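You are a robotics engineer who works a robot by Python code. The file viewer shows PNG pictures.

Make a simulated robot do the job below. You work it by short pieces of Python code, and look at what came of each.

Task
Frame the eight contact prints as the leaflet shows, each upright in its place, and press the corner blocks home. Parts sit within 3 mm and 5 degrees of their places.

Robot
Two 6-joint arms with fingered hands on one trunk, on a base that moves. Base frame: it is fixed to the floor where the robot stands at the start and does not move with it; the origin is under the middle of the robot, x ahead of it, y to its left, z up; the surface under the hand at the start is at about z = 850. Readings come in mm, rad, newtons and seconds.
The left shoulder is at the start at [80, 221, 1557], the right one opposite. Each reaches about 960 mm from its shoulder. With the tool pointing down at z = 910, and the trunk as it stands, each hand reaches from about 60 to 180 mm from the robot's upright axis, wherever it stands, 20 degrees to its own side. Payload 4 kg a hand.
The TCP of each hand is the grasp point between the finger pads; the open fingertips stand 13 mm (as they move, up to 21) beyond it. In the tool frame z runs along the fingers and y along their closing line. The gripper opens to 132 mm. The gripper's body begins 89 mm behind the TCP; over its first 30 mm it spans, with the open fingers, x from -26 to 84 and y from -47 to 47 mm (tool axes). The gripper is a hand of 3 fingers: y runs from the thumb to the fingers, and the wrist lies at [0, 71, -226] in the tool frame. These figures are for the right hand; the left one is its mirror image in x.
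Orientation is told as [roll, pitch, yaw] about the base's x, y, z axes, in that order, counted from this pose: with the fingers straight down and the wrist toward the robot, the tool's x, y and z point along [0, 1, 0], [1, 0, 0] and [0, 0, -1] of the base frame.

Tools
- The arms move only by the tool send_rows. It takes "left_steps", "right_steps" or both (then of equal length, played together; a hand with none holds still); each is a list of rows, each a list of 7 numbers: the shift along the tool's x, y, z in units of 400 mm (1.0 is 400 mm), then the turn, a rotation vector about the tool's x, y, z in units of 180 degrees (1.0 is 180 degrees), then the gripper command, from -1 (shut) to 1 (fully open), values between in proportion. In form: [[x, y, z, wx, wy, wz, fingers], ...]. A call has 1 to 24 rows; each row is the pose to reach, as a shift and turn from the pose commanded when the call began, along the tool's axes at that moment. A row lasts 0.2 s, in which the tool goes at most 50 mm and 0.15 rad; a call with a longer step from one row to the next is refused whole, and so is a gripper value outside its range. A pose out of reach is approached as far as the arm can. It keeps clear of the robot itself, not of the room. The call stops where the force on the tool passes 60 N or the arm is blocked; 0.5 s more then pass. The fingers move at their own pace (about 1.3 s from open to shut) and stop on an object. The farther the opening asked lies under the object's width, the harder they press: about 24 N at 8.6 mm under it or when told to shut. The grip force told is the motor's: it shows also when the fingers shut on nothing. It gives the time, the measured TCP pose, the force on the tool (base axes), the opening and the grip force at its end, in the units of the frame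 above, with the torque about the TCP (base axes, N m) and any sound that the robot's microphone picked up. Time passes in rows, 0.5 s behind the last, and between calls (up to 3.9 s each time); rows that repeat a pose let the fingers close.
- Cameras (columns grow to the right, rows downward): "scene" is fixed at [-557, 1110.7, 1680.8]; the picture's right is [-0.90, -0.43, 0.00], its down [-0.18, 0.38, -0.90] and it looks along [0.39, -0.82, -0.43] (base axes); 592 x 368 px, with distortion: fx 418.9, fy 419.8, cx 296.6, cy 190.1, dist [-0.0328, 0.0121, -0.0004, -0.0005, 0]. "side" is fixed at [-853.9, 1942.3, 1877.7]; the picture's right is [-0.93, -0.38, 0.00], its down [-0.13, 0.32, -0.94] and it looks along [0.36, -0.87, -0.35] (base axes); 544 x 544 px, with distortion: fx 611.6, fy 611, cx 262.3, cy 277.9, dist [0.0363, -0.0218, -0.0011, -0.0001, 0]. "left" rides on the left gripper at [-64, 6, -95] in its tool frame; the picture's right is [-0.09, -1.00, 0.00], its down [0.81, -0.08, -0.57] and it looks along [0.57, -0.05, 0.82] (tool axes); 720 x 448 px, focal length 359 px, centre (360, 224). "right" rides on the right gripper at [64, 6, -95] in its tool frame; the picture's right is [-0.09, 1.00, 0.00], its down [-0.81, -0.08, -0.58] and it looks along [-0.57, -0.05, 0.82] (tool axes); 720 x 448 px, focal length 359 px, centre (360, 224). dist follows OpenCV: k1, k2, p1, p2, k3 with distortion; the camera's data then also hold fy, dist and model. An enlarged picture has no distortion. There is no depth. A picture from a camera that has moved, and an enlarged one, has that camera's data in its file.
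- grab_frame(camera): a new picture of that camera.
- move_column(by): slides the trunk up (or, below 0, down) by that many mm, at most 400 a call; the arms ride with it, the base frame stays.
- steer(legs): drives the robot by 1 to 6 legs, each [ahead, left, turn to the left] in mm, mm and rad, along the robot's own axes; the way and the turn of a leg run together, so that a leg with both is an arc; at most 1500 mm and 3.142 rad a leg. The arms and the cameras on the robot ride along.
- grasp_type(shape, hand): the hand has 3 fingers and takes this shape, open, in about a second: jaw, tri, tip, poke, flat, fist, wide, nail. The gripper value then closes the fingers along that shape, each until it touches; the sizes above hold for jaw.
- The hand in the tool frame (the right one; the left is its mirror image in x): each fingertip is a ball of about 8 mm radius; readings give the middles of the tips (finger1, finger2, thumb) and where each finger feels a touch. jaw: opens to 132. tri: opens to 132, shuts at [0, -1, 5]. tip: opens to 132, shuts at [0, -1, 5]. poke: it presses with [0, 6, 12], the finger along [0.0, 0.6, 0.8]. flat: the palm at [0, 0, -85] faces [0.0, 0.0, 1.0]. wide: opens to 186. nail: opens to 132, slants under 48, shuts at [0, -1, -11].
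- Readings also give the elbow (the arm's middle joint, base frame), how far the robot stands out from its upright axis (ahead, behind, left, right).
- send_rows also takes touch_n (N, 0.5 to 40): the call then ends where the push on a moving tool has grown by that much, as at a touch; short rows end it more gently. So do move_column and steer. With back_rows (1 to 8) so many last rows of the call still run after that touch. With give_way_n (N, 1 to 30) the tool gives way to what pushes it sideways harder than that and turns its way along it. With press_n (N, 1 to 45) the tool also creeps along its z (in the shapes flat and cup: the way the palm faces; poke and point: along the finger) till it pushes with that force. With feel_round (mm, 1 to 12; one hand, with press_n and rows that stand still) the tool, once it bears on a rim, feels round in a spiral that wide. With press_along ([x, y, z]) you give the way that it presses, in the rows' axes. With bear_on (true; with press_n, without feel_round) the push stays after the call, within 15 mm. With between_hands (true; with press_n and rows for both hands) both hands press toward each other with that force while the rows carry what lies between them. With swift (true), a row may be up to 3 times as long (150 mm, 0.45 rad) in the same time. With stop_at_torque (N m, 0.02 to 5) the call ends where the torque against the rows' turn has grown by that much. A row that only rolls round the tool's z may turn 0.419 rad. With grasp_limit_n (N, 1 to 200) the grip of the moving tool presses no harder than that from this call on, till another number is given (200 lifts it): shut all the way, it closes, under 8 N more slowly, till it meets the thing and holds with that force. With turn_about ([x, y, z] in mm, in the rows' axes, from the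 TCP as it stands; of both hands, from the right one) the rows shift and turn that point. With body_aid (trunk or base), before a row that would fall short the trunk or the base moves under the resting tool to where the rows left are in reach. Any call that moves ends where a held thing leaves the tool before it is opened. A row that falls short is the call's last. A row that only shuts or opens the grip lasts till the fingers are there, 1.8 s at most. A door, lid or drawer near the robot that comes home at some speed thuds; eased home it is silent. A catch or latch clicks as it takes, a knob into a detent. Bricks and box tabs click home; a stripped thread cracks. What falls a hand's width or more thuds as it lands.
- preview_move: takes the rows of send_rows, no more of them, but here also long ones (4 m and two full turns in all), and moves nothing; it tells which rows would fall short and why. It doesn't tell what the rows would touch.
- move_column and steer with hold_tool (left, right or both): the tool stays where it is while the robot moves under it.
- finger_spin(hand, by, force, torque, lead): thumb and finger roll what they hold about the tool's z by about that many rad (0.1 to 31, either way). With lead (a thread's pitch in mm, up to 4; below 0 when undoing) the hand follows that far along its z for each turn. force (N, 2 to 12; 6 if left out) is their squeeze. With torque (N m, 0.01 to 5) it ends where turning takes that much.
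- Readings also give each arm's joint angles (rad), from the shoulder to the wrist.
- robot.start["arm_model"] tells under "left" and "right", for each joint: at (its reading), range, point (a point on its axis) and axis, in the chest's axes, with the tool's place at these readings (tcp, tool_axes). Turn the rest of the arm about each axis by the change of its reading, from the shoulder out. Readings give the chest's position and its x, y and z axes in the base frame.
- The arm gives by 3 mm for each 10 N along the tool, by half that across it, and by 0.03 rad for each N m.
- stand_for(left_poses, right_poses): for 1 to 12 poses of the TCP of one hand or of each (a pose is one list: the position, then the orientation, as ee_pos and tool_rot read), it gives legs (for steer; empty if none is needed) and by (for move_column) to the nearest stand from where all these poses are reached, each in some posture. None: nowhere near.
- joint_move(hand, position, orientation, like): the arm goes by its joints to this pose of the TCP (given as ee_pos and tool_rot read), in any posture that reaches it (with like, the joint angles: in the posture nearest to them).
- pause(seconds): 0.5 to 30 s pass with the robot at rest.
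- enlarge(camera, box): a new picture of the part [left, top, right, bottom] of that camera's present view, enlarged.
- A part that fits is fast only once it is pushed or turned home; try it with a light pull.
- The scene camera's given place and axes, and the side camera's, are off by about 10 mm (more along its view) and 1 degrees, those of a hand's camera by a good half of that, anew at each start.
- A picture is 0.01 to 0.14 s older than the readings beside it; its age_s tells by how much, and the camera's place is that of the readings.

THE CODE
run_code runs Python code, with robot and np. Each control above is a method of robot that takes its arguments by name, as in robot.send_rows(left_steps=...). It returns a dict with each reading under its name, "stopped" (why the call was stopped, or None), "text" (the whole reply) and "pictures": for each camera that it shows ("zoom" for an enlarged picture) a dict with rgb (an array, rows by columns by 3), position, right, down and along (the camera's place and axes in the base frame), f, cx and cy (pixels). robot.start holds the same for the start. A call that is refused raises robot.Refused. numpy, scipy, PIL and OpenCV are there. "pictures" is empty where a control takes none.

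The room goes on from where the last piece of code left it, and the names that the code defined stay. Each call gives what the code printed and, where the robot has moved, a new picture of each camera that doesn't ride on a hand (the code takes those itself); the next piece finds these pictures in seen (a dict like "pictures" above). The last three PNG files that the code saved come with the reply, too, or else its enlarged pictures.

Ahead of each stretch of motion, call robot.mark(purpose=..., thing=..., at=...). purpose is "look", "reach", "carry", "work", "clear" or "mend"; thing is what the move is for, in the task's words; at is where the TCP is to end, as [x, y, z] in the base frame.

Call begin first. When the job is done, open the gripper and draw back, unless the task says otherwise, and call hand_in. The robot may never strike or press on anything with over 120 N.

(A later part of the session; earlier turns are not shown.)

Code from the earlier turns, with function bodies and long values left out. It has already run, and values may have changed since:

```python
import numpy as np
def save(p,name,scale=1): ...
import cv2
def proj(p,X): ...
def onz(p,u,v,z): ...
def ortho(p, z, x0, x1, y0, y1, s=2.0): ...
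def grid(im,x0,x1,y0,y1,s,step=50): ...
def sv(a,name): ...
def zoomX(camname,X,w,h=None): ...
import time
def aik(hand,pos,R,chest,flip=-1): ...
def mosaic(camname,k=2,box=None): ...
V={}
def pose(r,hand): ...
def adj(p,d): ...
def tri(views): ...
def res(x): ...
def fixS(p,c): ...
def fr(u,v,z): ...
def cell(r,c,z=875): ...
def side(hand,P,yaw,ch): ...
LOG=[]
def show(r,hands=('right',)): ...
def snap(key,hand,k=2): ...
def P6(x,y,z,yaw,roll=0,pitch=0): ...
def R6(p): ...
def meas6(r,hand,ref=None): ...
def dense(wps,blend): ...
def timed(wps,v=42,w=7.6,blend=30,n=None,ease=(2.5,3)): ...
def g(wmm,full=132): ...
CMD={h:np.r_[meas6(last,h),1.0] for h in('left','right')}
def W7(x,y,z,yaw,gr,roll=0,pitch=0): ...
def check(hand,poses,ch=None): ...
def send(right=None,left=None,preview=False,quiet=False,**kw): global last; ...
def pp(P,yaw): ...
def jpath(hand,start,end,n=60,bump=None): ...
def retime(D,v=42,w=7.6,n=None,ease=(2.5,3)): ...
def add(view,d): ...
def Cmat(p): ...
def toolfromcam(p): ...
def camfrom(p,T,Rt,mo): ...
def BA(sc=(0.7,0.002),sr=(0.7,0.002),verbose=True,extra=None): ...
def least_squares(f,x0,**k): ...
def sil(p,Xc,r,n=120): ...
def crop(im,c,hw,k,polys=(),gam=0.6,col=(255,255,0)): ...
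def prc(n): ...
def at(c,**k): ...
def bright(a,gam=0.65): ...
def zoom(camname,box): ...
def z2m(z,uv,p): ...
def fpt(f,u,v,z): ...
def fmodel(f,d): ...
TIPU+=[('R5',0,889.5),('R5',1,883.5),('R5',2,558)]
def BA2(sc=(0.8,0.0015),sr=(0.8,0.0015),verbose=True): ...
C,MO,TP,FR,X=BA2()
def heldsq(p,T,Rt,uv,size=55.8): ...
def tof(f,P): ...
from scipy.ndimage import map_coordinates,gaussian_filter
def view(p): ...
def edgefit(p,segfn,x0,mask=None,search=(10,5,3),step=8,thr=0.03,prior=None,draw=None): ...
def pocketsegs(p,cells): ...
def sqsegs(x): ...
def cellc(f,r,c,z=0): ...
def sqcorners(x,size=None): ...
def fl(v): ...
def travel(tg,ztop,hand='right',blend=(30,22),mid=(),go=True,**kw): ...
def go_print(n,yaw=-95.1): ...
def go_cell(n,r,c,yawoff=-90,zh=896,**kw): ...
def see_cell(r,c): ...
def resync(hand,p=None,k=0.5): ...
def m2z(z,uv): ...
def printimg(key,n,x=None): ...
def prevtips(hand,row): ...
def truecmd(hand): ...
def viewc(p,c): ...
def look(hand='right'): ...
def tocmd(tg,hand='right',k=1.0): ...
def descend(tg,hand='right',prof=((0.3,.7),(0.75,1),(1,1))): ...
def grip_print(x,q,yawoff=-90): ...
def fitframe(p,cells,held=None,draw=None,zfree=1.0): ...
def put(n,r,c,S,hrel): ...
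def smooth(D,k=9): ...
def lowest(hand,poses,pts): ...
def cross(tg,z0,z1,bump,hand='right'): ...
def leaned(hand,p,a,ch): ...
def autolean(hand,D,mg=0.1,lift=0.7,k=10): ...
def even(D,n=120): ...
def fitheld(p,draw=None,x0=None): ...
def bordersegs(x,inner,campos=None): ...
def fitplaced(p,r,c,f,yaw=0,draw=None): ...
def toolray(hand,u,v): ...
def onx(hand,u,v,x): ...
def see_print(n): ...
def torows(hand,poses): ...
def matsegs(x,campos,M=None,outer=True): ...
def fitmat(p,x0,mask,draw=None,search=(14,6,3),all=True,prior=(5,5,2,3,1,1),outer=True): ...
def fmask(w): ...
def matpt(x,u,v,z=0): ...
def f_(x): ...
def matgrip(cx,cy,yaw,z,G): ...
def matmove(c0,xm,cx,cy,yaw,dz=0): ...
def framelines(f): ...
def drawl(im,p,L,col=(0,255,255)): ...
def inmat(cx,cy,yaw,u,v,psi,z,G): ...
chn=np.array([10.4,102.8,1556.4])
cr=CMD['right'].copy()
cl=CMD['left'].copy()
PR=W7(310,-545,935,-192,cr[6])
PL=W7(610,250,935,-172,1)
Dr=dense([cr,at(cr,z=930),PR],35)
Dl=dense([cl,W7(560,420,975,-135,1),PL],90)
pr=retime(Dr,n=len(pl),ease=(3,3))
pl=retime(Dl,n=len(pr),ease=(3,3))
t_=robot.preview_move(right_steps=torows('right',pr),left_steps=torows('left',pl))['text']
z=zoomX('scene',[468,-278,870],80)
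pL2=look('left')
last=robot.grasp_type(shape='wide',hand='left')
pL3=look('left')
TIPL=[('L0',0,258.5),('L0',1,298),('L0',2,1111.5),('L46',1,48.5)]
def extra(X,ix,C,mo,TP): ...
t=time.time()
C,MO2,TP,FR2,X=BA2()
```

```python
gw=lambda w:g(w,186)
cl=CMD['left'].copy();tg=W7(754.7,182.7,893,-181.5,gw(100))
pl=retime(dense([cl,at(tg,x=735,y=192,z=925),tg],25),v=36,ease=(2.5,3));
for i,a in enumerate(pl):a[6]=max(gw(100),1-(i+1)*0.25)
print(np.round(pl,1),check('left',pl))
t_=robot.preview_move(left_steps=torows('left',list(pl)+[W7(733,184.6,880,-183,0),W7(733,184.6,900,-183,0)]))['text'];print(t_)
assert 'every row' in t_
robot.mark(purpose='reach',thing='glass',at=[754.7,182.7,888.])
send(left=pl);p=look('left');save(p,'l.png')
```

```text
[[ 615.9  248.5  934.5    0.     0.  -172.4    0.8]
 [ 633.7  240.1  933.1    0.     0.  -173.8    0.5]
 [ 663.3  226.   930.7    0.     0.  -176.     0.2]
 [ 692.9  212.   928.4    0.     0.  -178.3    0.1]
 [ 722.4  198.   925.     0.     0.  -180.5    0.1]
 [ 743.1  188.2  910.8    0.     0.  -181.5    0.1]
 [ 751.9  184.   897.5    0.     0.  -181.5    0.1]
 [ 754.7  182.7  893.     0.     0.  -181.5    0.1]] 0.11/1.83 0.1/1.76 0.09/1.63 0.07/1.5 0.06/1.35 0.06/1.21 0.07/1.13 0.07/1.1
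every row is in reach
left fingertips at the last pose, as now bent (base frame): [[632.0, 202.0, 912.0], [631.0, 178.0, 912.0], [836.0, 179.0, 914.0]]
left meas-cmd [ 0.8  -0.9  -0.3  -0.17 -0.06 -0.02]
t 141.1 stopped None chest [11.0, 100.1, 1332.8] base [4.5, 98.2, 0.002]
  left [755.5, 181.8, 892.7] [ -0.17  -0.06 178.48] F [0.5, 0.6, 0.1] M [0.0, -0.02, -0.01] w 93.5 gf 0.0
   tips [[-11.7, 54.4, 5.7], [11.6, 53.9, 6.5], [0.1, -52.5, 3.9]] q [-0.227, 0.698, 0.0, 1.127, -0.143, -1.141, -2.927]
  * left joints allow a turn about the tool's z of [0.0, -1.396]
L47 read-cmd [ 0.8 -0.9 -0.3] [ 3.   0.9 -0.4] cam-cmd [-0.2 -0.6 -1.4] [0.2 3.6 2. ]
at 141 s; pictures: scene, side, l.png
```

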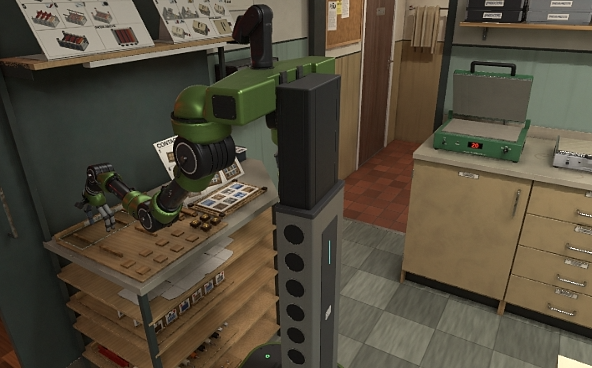

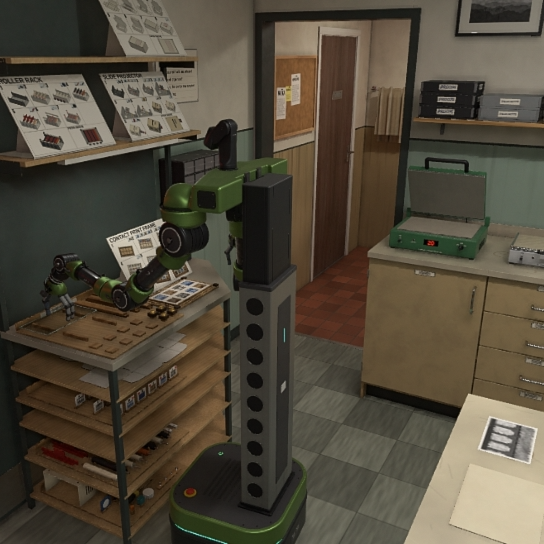

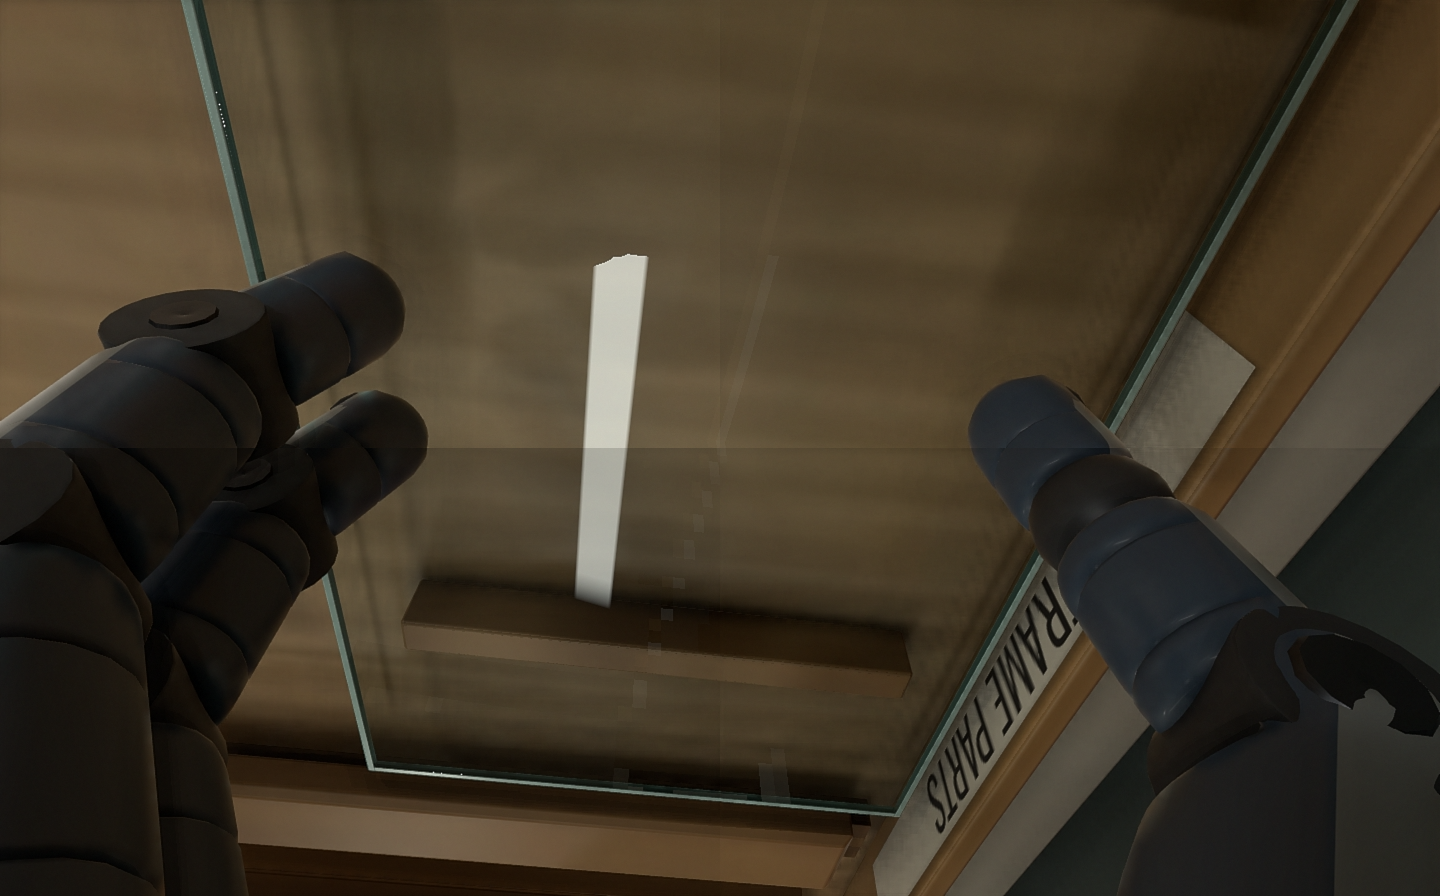

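```python
GL=dict(hu=73.2,hv=134.3)
def green(p):
    q=dict(p);a=p['rgb'].astype(float);q['gray']=gaussian_filter(np.log((a[...,1]+a[...,2])/2+6)-np.log(a[...,0]+6),0.8);return q
def glsegs(x,G=None):
    G=G or GL;pt=lambda u,v:matpt(x,u,v);S=[]
    for sg in(1,-1):
        S.append((pt(sg*G['hu'],-G['hv']-8),pt(sg*G['hu'],G['hv']+8),pt(0,0)));S.append((pt(-G['hu'],sg*G['hv']),pt(G['hu'],sg*G['hv']),pt(0,0)))
    return S
def lmask(p):
    m=np.zeros((896,1440),np.uint8);T,Rt=p['Tt'],p['Rtt']
    for j,tp in enumerate(p['tips']):
        sg=np.sign(tp[1]);chain=[tp,np.array([tp[0],max(abs(tp[1])+8,64)*sg,tp[2]-20]),np.array([tp[0],max(abs(tp[1])-2,66)*sg,-48]),np.array([tp[0],40*sg,-75])]
        for a,b in zip(chain[:-1],chain[1:]):
            for s_ in np.linspace(0,1,6):
                Xc=T+Rt@(a+(b-a)*s_)
                if (Xc-p['position'])@p['along']>25:cv2.fillConvexPoly(m,cv2.convexHull(np.round(np.clip(sil(p,Xc,11 if a is tp else 14,24),-5e3,5e3)).astype(np.int32)),1)
    return m
def fitglass(p,x0,draw=None,search=(22,9,4),prior=(8,8,1.5,3,1,1)):
    return edgefit(green(p),glsegs,x0,lmask(p),search=search,prior=list(prior),draw=draw,thr=.05,step=12)
G0=[754.7,182.7,874.6,-4.9,0,0]
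for k in('L46','L47'):
    q_=viewc(V[k],V[k]['est']);im=bright(q_['rgb'],.8);x,q=fitglass(q_,G0,im);print(k,np.round(x,2),q)
    y,q=edgefit(green(q_),lambda y:glsegs([y[0],y[1],874.6,y[2],0,0],dict(hu=y[3],hv=134.3)),[x[0],x[1],x[3],73.2],lmask(q_),search=(6,3),thr=.05);print('  size',np.round(y,2),q)
sv(im,'l.png')
cl=CMD['left'].copy();t_=np.radians(-4.9)
r=send(left=[at(cl,z=z) for z in(891,889.5,888,886.5,885,884)],touch_n=2.0)
truecmd('left');cl=CMD['left'].copy()
tg=at(cl,x=cl[0]-23*np.cos(t_),y=cl[1]-23*np.sin(t_))
robot.mark(purpose='work',thing='glass',at=fl(tg))
r=send(left=[cl]+list(retime(dense([cl,tg],2),v=5,ease=(1.5,1.5))),press_n=5)
truecmd('left');p=look('left');im=bright(p['rgb'],.8);x,q=fitglass(p,[G0[0]-22,G0[1]+2,874.6,-4.9,0,0],im,search=(40,15,5));print(np.round(x,2),q);sv(im,'l2.png')
```

```text
L46 [753.27 182.69 875.07  -5.06   0.06   0.29] (127, 0.18, 0.95)
  size [753.49 182.71  -5.11  72.91] (138, 0.27, 0.99)
L47 [754.97 182.28 876.33  -4.99   0.22   0.17] (103, 0.08, 1.0)
  size [754.72 180.09  -4.98  74.33] (120, 0.51, 0.97)
left meas-cmd [ 0.   -0.3   4.7  -0.17 -0.06 -0.02]
t 142.6 stopped stopped in row 5 (left hand): the force on the tool changed by as much as was asked; the commanded pose now lies on the row's line, as far along as the tool got chest [11.9, 100.6, 1332.1] base [4.5, 98.2, 0.002]
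  left [754.7, 182.4, 888.7] [ -0.17  -0.06 178.48] F [0.2, 0.0, -0.2] M [0.0, 0.0, -0.02] w 99.9 gf 0.1
   tips [[-11.9, 58.3, 4.8], [12.5, 57.8, 4.8], [0.0, -58.6, 4.0]] q [-0.227, 0.696, 0.0, 1.124, -0.141, -1.134, -2.927]
  * left joints allow a turn about the tool's z of [0.0, -1.396]
  * stopped in row 5 (left hand) the force on the tool changed by as much as was asked; the commanded pose now lies on the row's line, as far along as the tool got
truecmd [ 754.48  182.83  889.18   -0.02    0.01 -181.5 ] was [ 754.7   182.4   888.7    -0.17   -0.06 -181.52] rms 0.25
left meas-cmd [ 0.54 -0.2  -0.68  0.02  0.57 -0.03]
t 144.6 stopped None chest [10.2, 98.9, 1330.9] base [4.5, 98.2, 0.002]
  left [732.1, 184.6, 888.5] [  0.     0.57 178.48] F [1.4, -0.3, 3.6] M [0.03, -0.21, 0.0] w 95.7 gf 0.0
   tips [[-12.7, 54.5, 6.2], [12.7, 55.4, 6.3], [-0.5, -55.7, 4.3]] q [-0.232, 0.618, 0.0, 1.253, -0.143, -1.178, -2.929]
  * left_touch [None, [12.1, 51.2, 12.1], [0.9, -62.4, 13.4]]
  * left joints allow a turn about the tool's z of [0.0, -1.745]
truecmd [ 732.13  184.79  885.43    0.      0.01 -181.51] was [ 731.56  184.8   889.18   -0.02    0.01 -181.5 ] rms 0.25
L48 read-cmd [-0.  -0.2  3.1] [-0.2 -9.9 -0.3] cam-cmd [0.8 2.1 2.1] [-1.7 -8.5  1.3]
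[732.55 183.28 874.69  -4.8   -0.1    0.02] (41, 0.08, 1.0)
at 145 s; pictures: scene, side, l.png, l2.png
```

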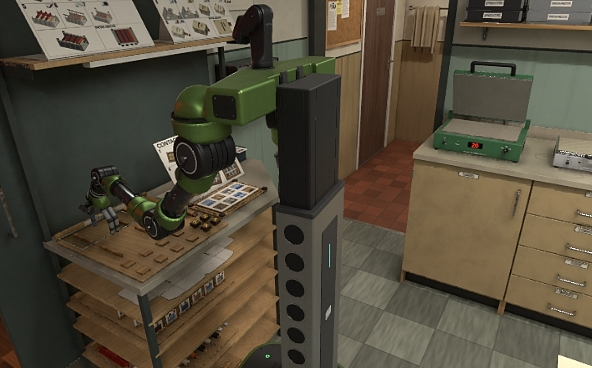

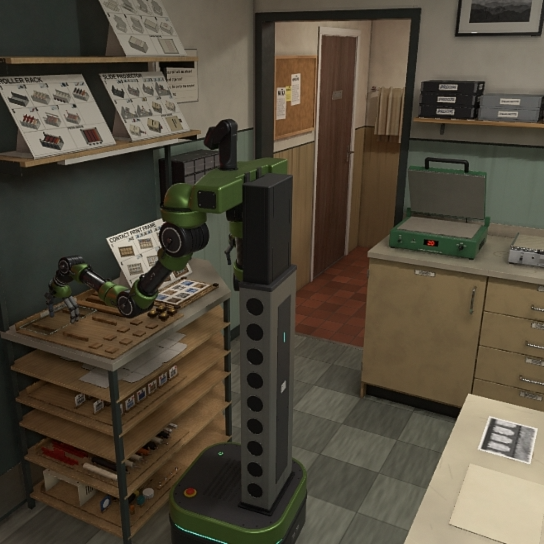

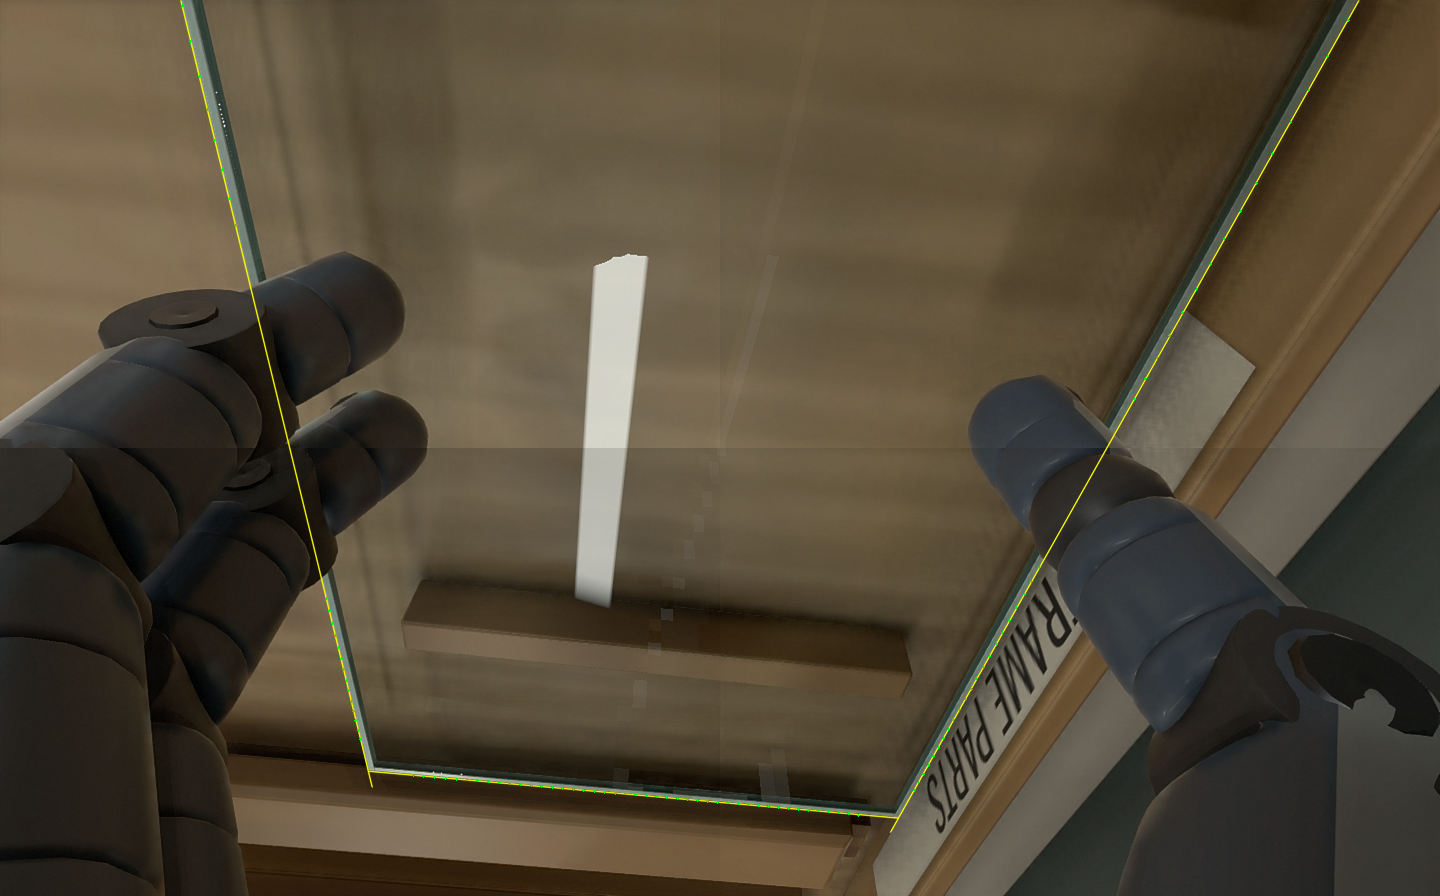

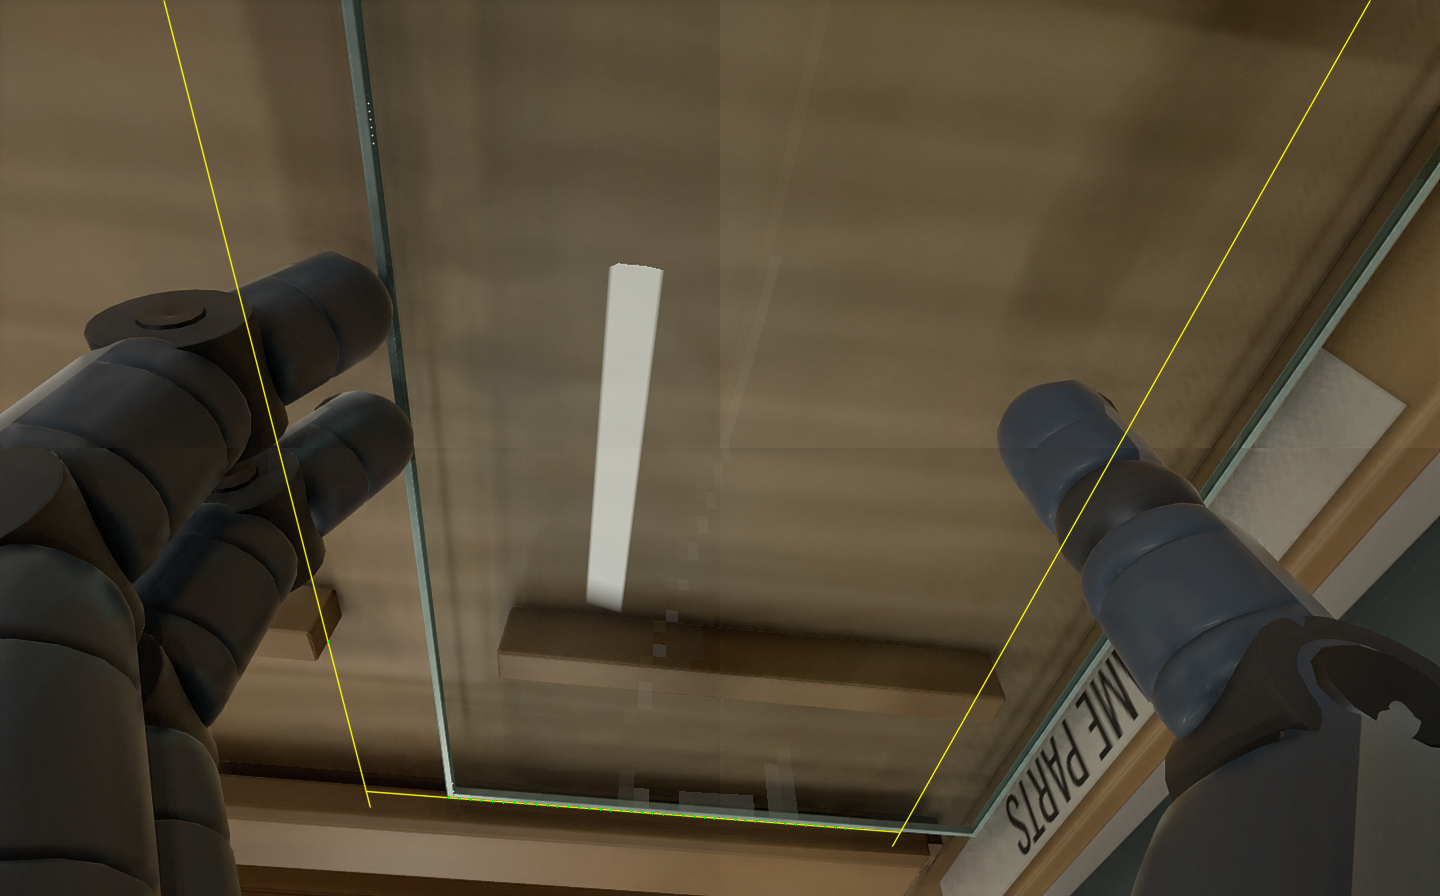

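```python
import inspect
p=look('left')
from PIL import Image
Image.fromarray(np.asarray(p['rgb']).astype(np.uint8)).save('a.png')
z1=zoomX('scene',[740,170,875],110);Image.fromarray(z1['rgb']).save('b.png')
z2=zoomX('side',[740,170,875],100);Image.fromarray(z2['rgb']).save('c.png')
```

```text
L49 read-cmd [-0.  -0.2  3.1] [-0.2 -9.9 -0.3] cam-cmd [0.8 2.1 2.1] [-1.7 -8.5  1.3]
at 145 s; pictures: a.png, b.png, c.png
```

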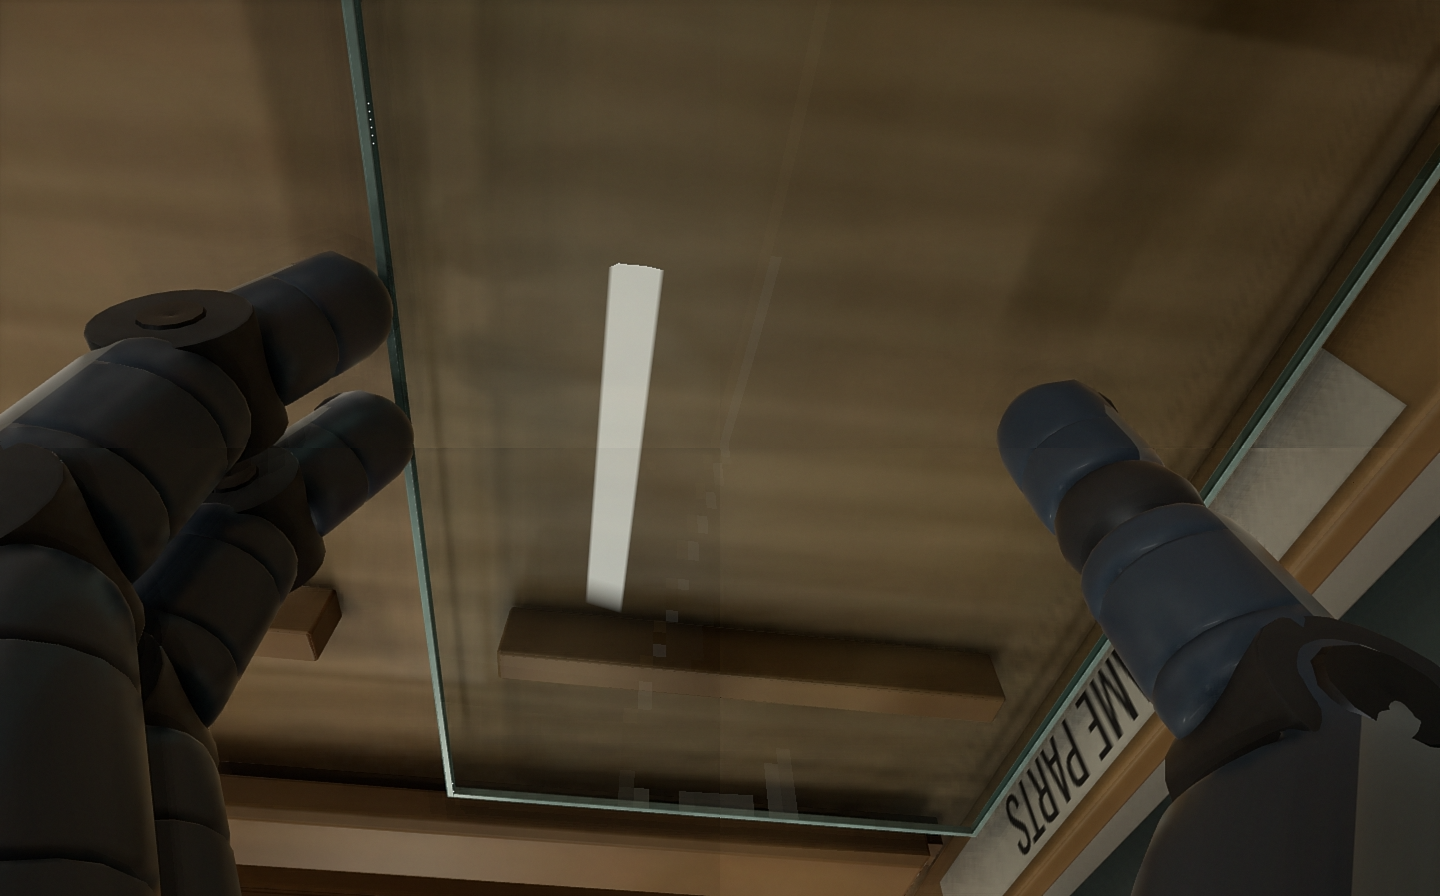

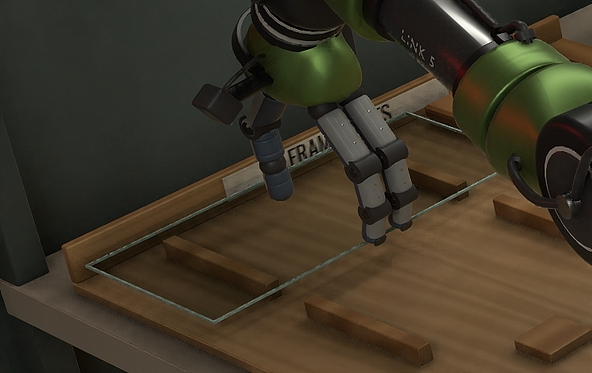

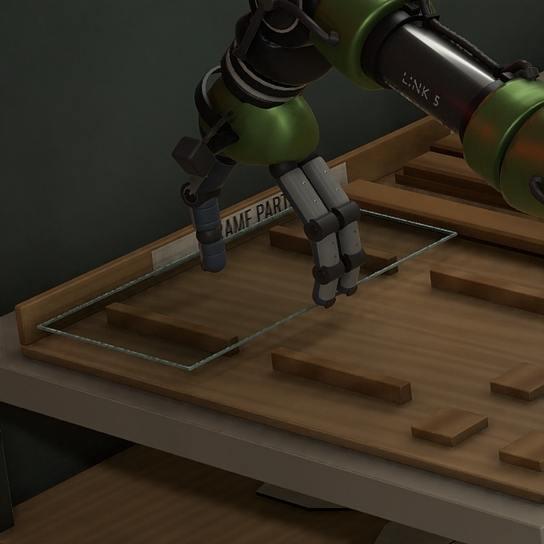

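```python
tg=W7(741.0,183.7,901,-183,gw(160))
robot.mark(purpose="mend",thing="glass",at=[741,184,901])
c0=CMD['left'].copy()
pr=[at(c0,z=892),at(c0,z=897,x=733.5,g=gw(115),yaw=-181.8),at(tg,z=900,x=737,g=gw(140),yaw=-182.4),at(tg,x=740,g=gw(160),yaw=-182.8),tg]
print(check('left',pr))
r=send(left=pr)
p=look('left');save(p,'a.png')
z1=zoomX('scene',[760,180,900],70);save(z1,'b.png')
z2=zoomX('side',[760,180,900],70);save(z2,'c.png')
```

```text
0.07/1.23 0.06/1.24 0.05/1.22 0.04/1.21 0.04/1.2
left meas-cmd [ 0.1   0.9   0.6  -0.11 -0.17  0.1 ]
t 146.0 stopped None chest [10.5, 99.6, 1331.4] base [4.5, 98.2, 0.002]
  left [741.1, 184.6, 901.6] [ -0.11  -0.17 177.1 ] F [-0.3, 0.5, -0.4] M [-0.01, 0.02, 0.02] w 159.0 gf 0.2
   tips [[-11.4, 87.0, -2.6], [12.2, 87.1, -2.3], [-0.2, -89.0, -4.0]] q [-0.227, 0.656, 0.0, 1.229, -0.124, -1.199, -2.962]
  * left joints allow a turn about the tool's z of [0.0, -1.571]
L50 read-cmd [0.1 0.9 0.6] [2.2 2.9 1.8] cam-cmd [ 0.2  1.5 -0.1] [3.7 3.3 3.3]
at 146 s; pictures: scene, side, a.png, b.png, c.png
```

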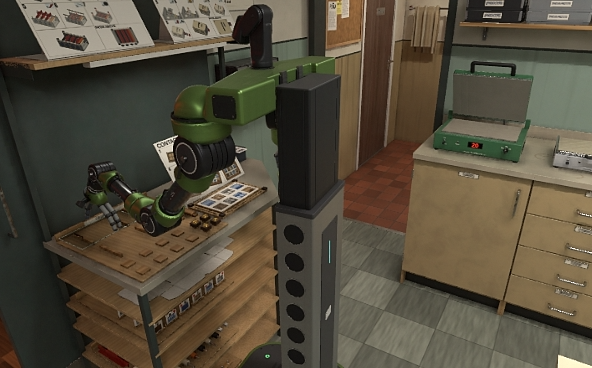

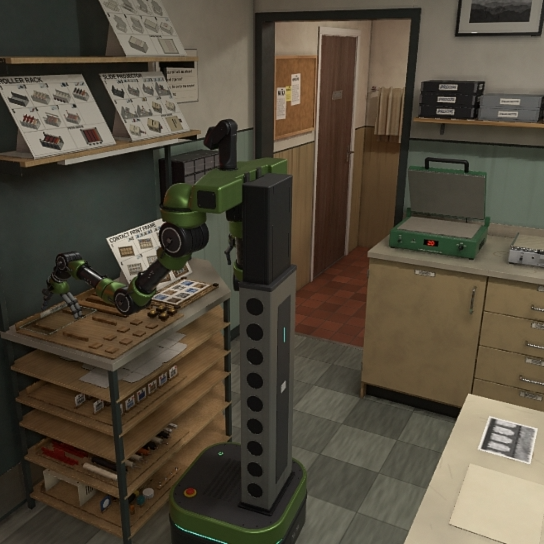

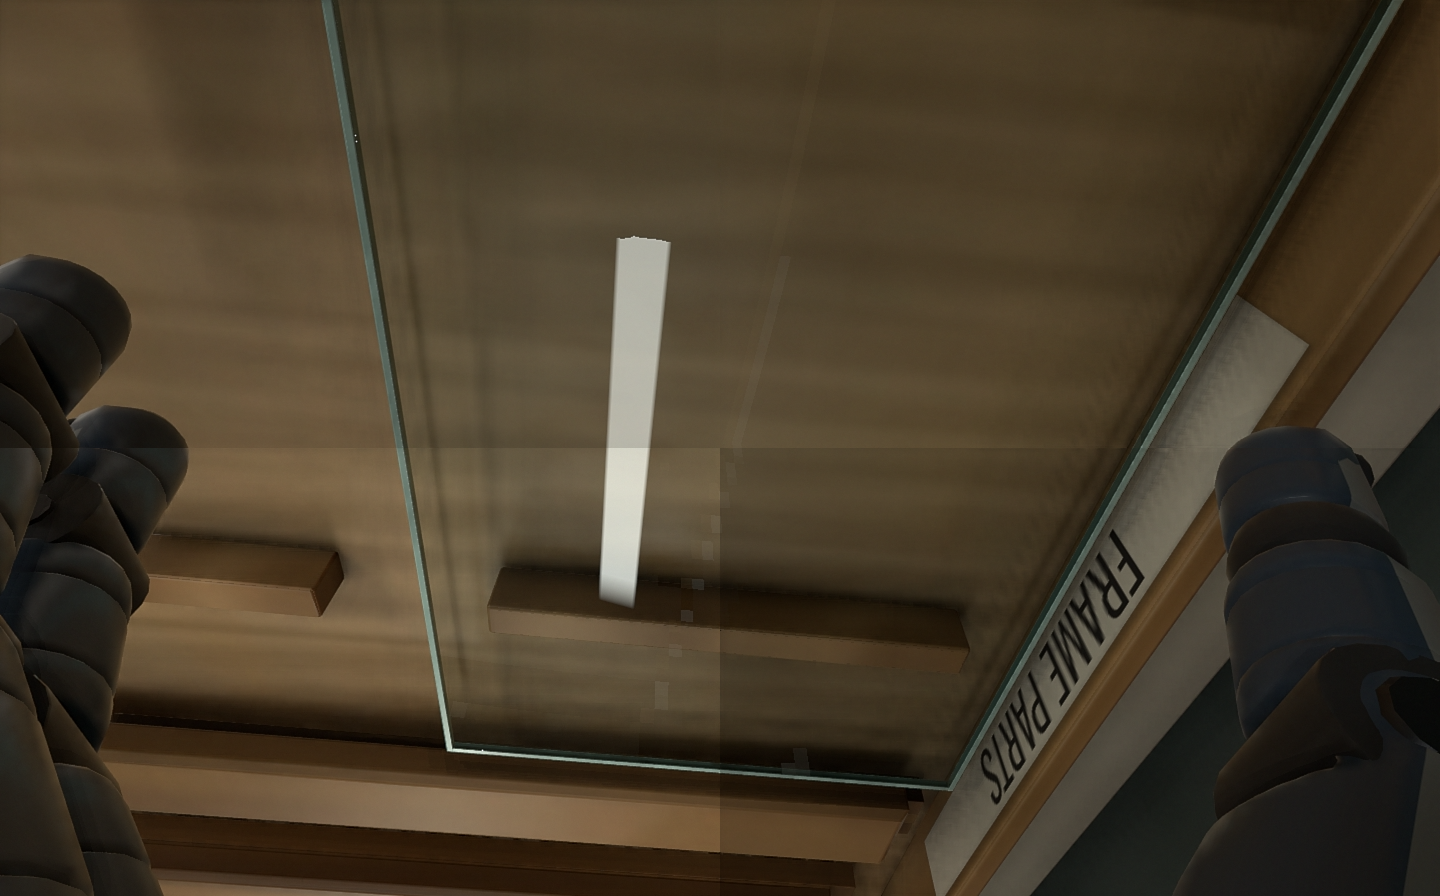

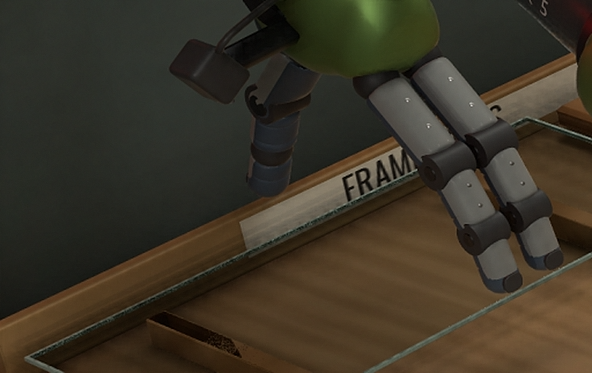

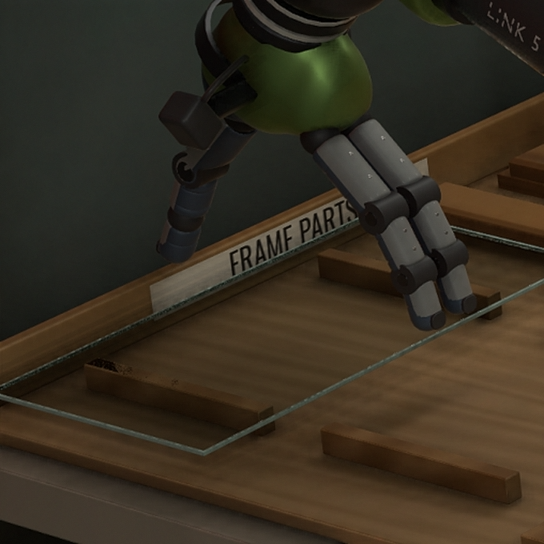

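```python
P={k:viewc(V[k],V[k]['est']) for k in('L46','L47','L49','L50')}
for k in P:
    x,info=fitglass(P[k],G0);print(k,np.round(x,2),info)
sv(bright(P['L46']['rgb']),'a.png');sv(bright(P['L47']['rgb']),'b.png')
for k in P: print(k,np.round(P[k]['position'],1))
```

```text
L46 [753.27 182.69 875.07  -5.06   0.06   0.29] (127, 0.18, 0.95)
L47 [754.97 182.28 876.33  -4.99   0.22   0.17] (103, 0.08, 1.0)
L49 [754.29 179.86 875.66  -5.26   0.67   0.25] (102, 0.14, 0.97)
L50 [755.29 182.63 876.12  -5.     0.16   0.14] (130, 0.11, 1.0)
L46 [ 599.7  310.4 1026.2]
L47 [754.9 241.6 982.9]
L49 [731.5 245.4 978.3]
L50 [742.6 244.2 991.9]
at 146 s; pictures: a.png, b.png
```

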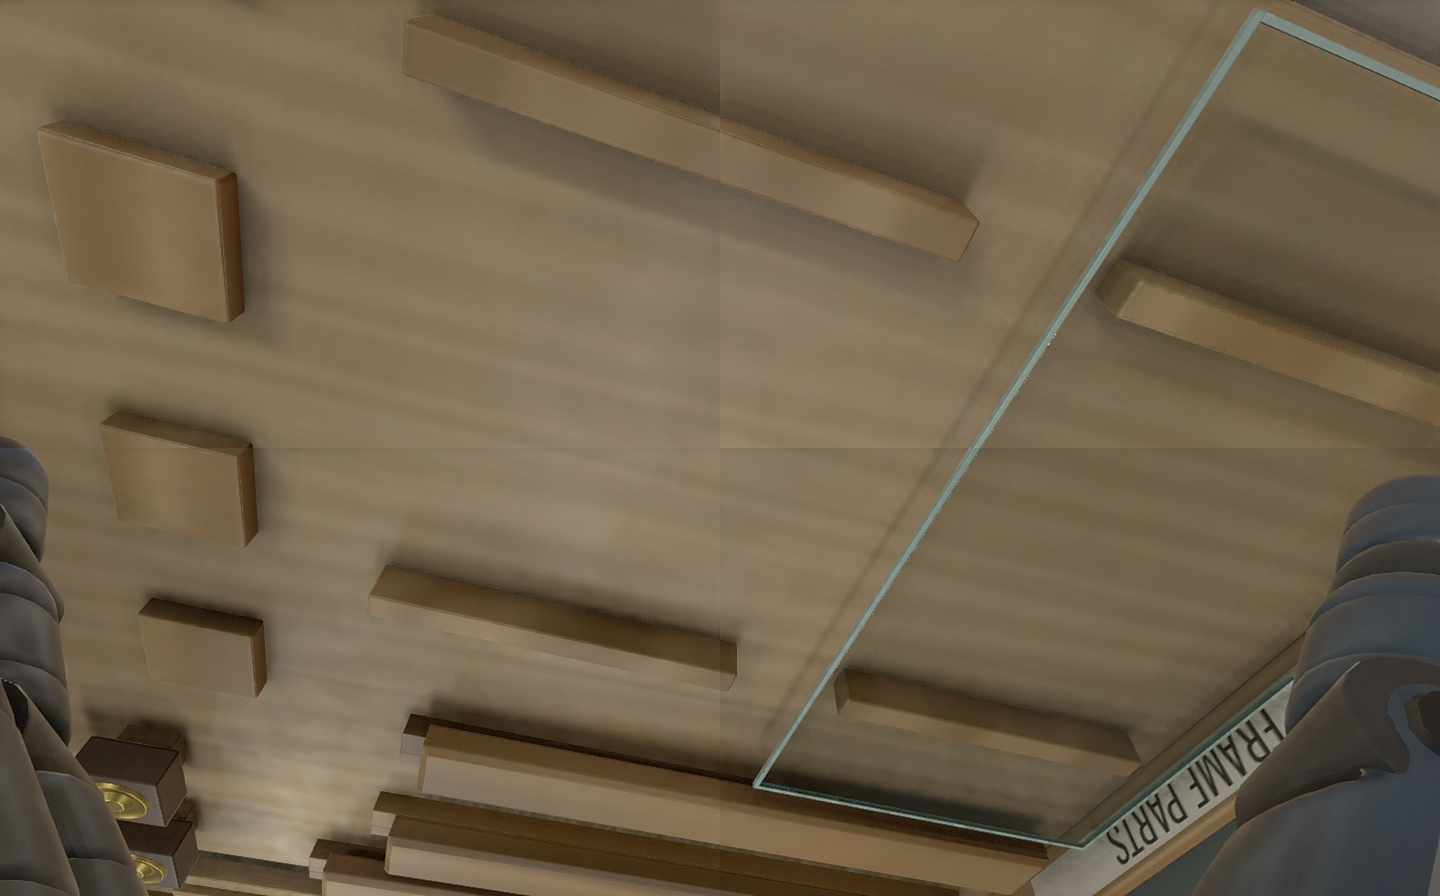

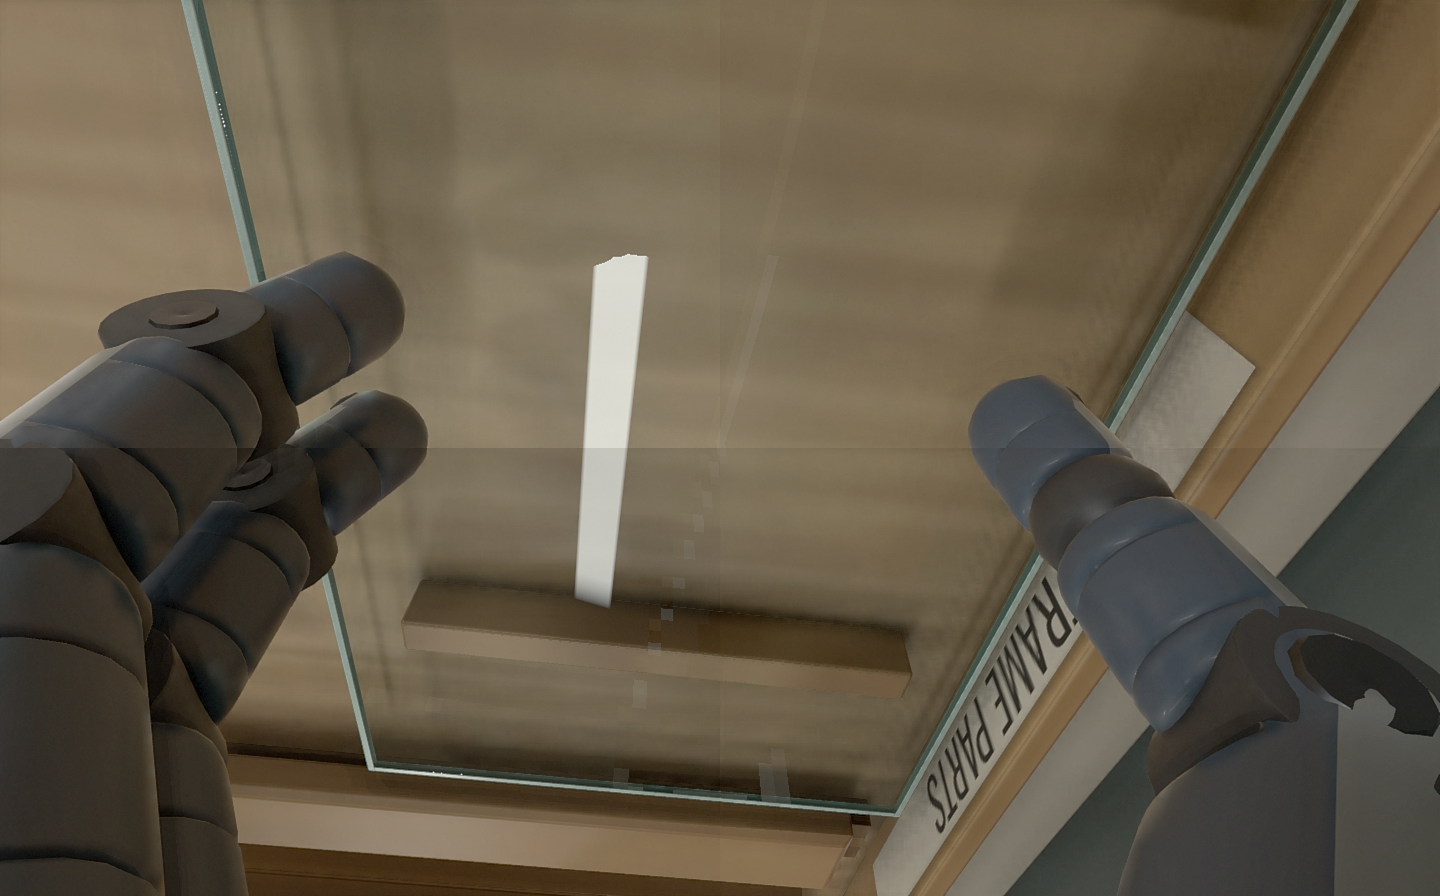

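```python
GF={k:fitglass(P[k],G0)[0] for k in P}
def wallimg(k,uw,v0=-125,v1=35,w0=-18,w1=22,s=5):
    x=GF[k].copy()
    O=matpt(x,0,0);eu=matpt(x,1,0)-O;ev=matpt(x,0,1)-O;ew=np.cross(eu,ev)
    vs=v1-(np.arange(int((v1-v0)*s))+.5)/s;ws=w1-(np.arange(int((w1-w0)*s))+.5)/s
    Vv,Ww=np.meshgrid(vs,ws)
    X=O+uw*eu+Vv.reshape(-1,1)*ev+Ww.reshape(-1,1)*ew
    uv=proj(P[k],X).reshape(Vv.shape+(2,)).astype(np.float32)
    return cv2.remap(np.asarray(P[k]['rgb']).astype(np.uint8),uv[...,0],uv[...,1],cv2.INTER_CUBIC)
best=[]
for uw in np.arange(76,95,1.):
    A=wallimg('L46',uw,-110,-50,-2,10).astype(float).mean(2);B=wallimg('L50',uw,-110,-50,-2,10).astype(float).mean(2);C=wallimg('L47',uw,-110,-50,-2,10).astype(float).mean(2)
    hp=lambda a:gaussian_filter(a,2)-gaussian_filter(a,10)
    A,B,C=hp(A),hp(B),hp(C)
    print(uw,round(np.corrcoef(A.ravel(),B.ravel())[0,1],2),round(np.corrcoef(A.ravel(),C.ravel())[0,1],2),round(np.corrcoef(B.ravel(),C.ravel())[0,1],2))
sv(bright(np.vstack([wallimg(k,83.2) for k in P])),'a.png')
```

```text
76.0 -0.32 -0.34 0.98
77.0 0.14 0.33 0.95
78.0 0.85 0.98 0.85
79.0 0.92 0.4 0.7
80.0 0.3 -0.33 0.53
81.0 -0.21 -0.38 0.36
82.0 -0.41 -0.26 0.28
83.0 -0.35 -0.17 0.19
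84.0 -0.26 -0.04 0.14
85.0 -0.2 0.08 0.11
86.0 -0.1 0.13 0.07
87.0 0.04 0.17 0.05
88.0 0.11 0.16 0.12
89.0 0.13 0.1 0.25
90.0 0.12 0.02 0.19
91.0 0.08 -0.02 0.49
92.0 0.04 -0.09 -0.22
93.0 -0.04 -0.17 0.61
94.0 -0.13 -0.2 0.51
at 146 s; pictures: a.png
```

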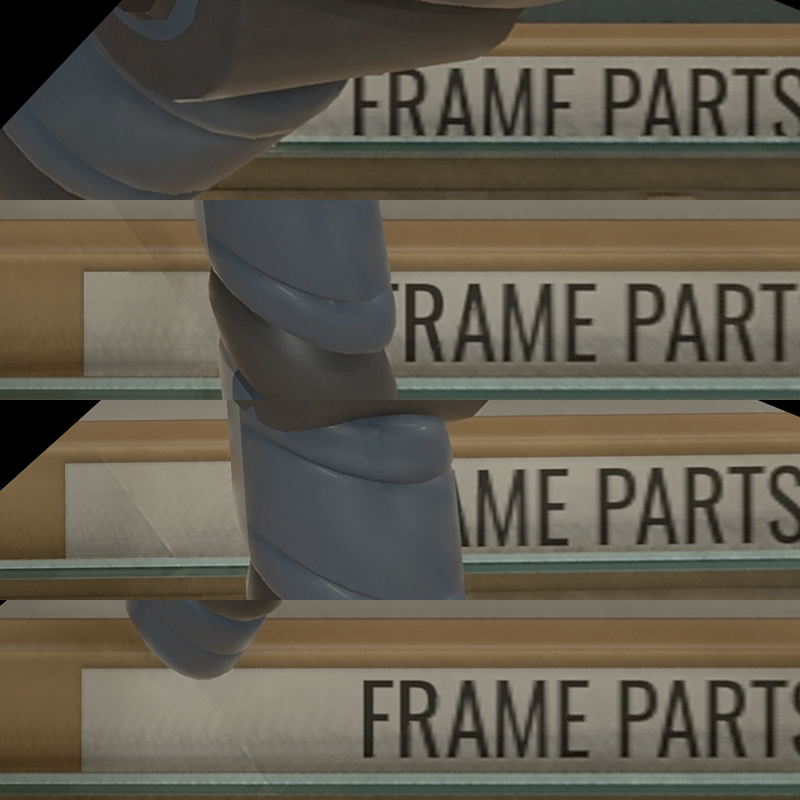

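```python
def togl(k,X):
    x=GF[k];O=matpt(x,0,0);eu=matpt(x,1,0)-O;ev=matpt(x,0,1)-O;ew=np.cross(eu,ev)
    return np.round([(X-O)@eu,(X-O)@ev,X[2]],1)
for nm,k,uv in[('Lstick foot','L46',(965,203)),('Rstick foot','L46',(735,645)),('Rstick foot','L50',(343,575)),('Rstick foot2','L50',(335,551))]:
    print(nm,togl(k,onz(P[k],*uv,858)))
for z in(870,873,876):
    print(z,[togl(k,onz(P[k],*uv,z)) for k,uv in[('L46',(978,222)),('L46',(960,261)),('L46',(735,677)),('L46',(730,689)),('L50',(311,589)),('L50',(319,615))]])
for k in('L46','L50'):
    o=ortho(P[k],858,640,860,40,330,4);sv(bright(grid(o,640,860,40,330,4,20),.55),{'L46':'a.png','L50':'b.png'}[k])
```

```text
Lstick foot [-97.6  84.5 858. ]
Rstick foot [-98.1 -77.7 858. ]
Rstick foot [-101.1  -86.2  858. ]
Rstick foot2 [-101.6  -77.7  858. ]
870 [array([-97.7,  83.9, 870. ]), array([-97.1,  74.9, 870. ]), array([-97.5, -79.6, 870. ]), array([-97. , -86.4, 870. ]), array([-102.3,  -79. ,  870. ]), array([-102.2,  -88.3,  870. ])]
873 [array([-99. ,  84.4, 873. ]), array([-98.4,  75.6, 873. ]), array([-98.8, -75.9, 873. ]), array([-98.4, -82.5, 873. ]), array([-100.2,  -75.6,  873. ]), array([-100.1,  -84.6,  873. ])]
876 [array([-100.3,   85. ,  876. ]), array([-99.7,  76.4, 876. ]), array([-100.1,  -72.2,  876. ]), array([-99.7, -78.7, 876. ]), array([-98.2, -72.1, 876. ]), array([-98.1, -80.9, 876. ])]
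at 146 s; pictures: a.png, b.png
```

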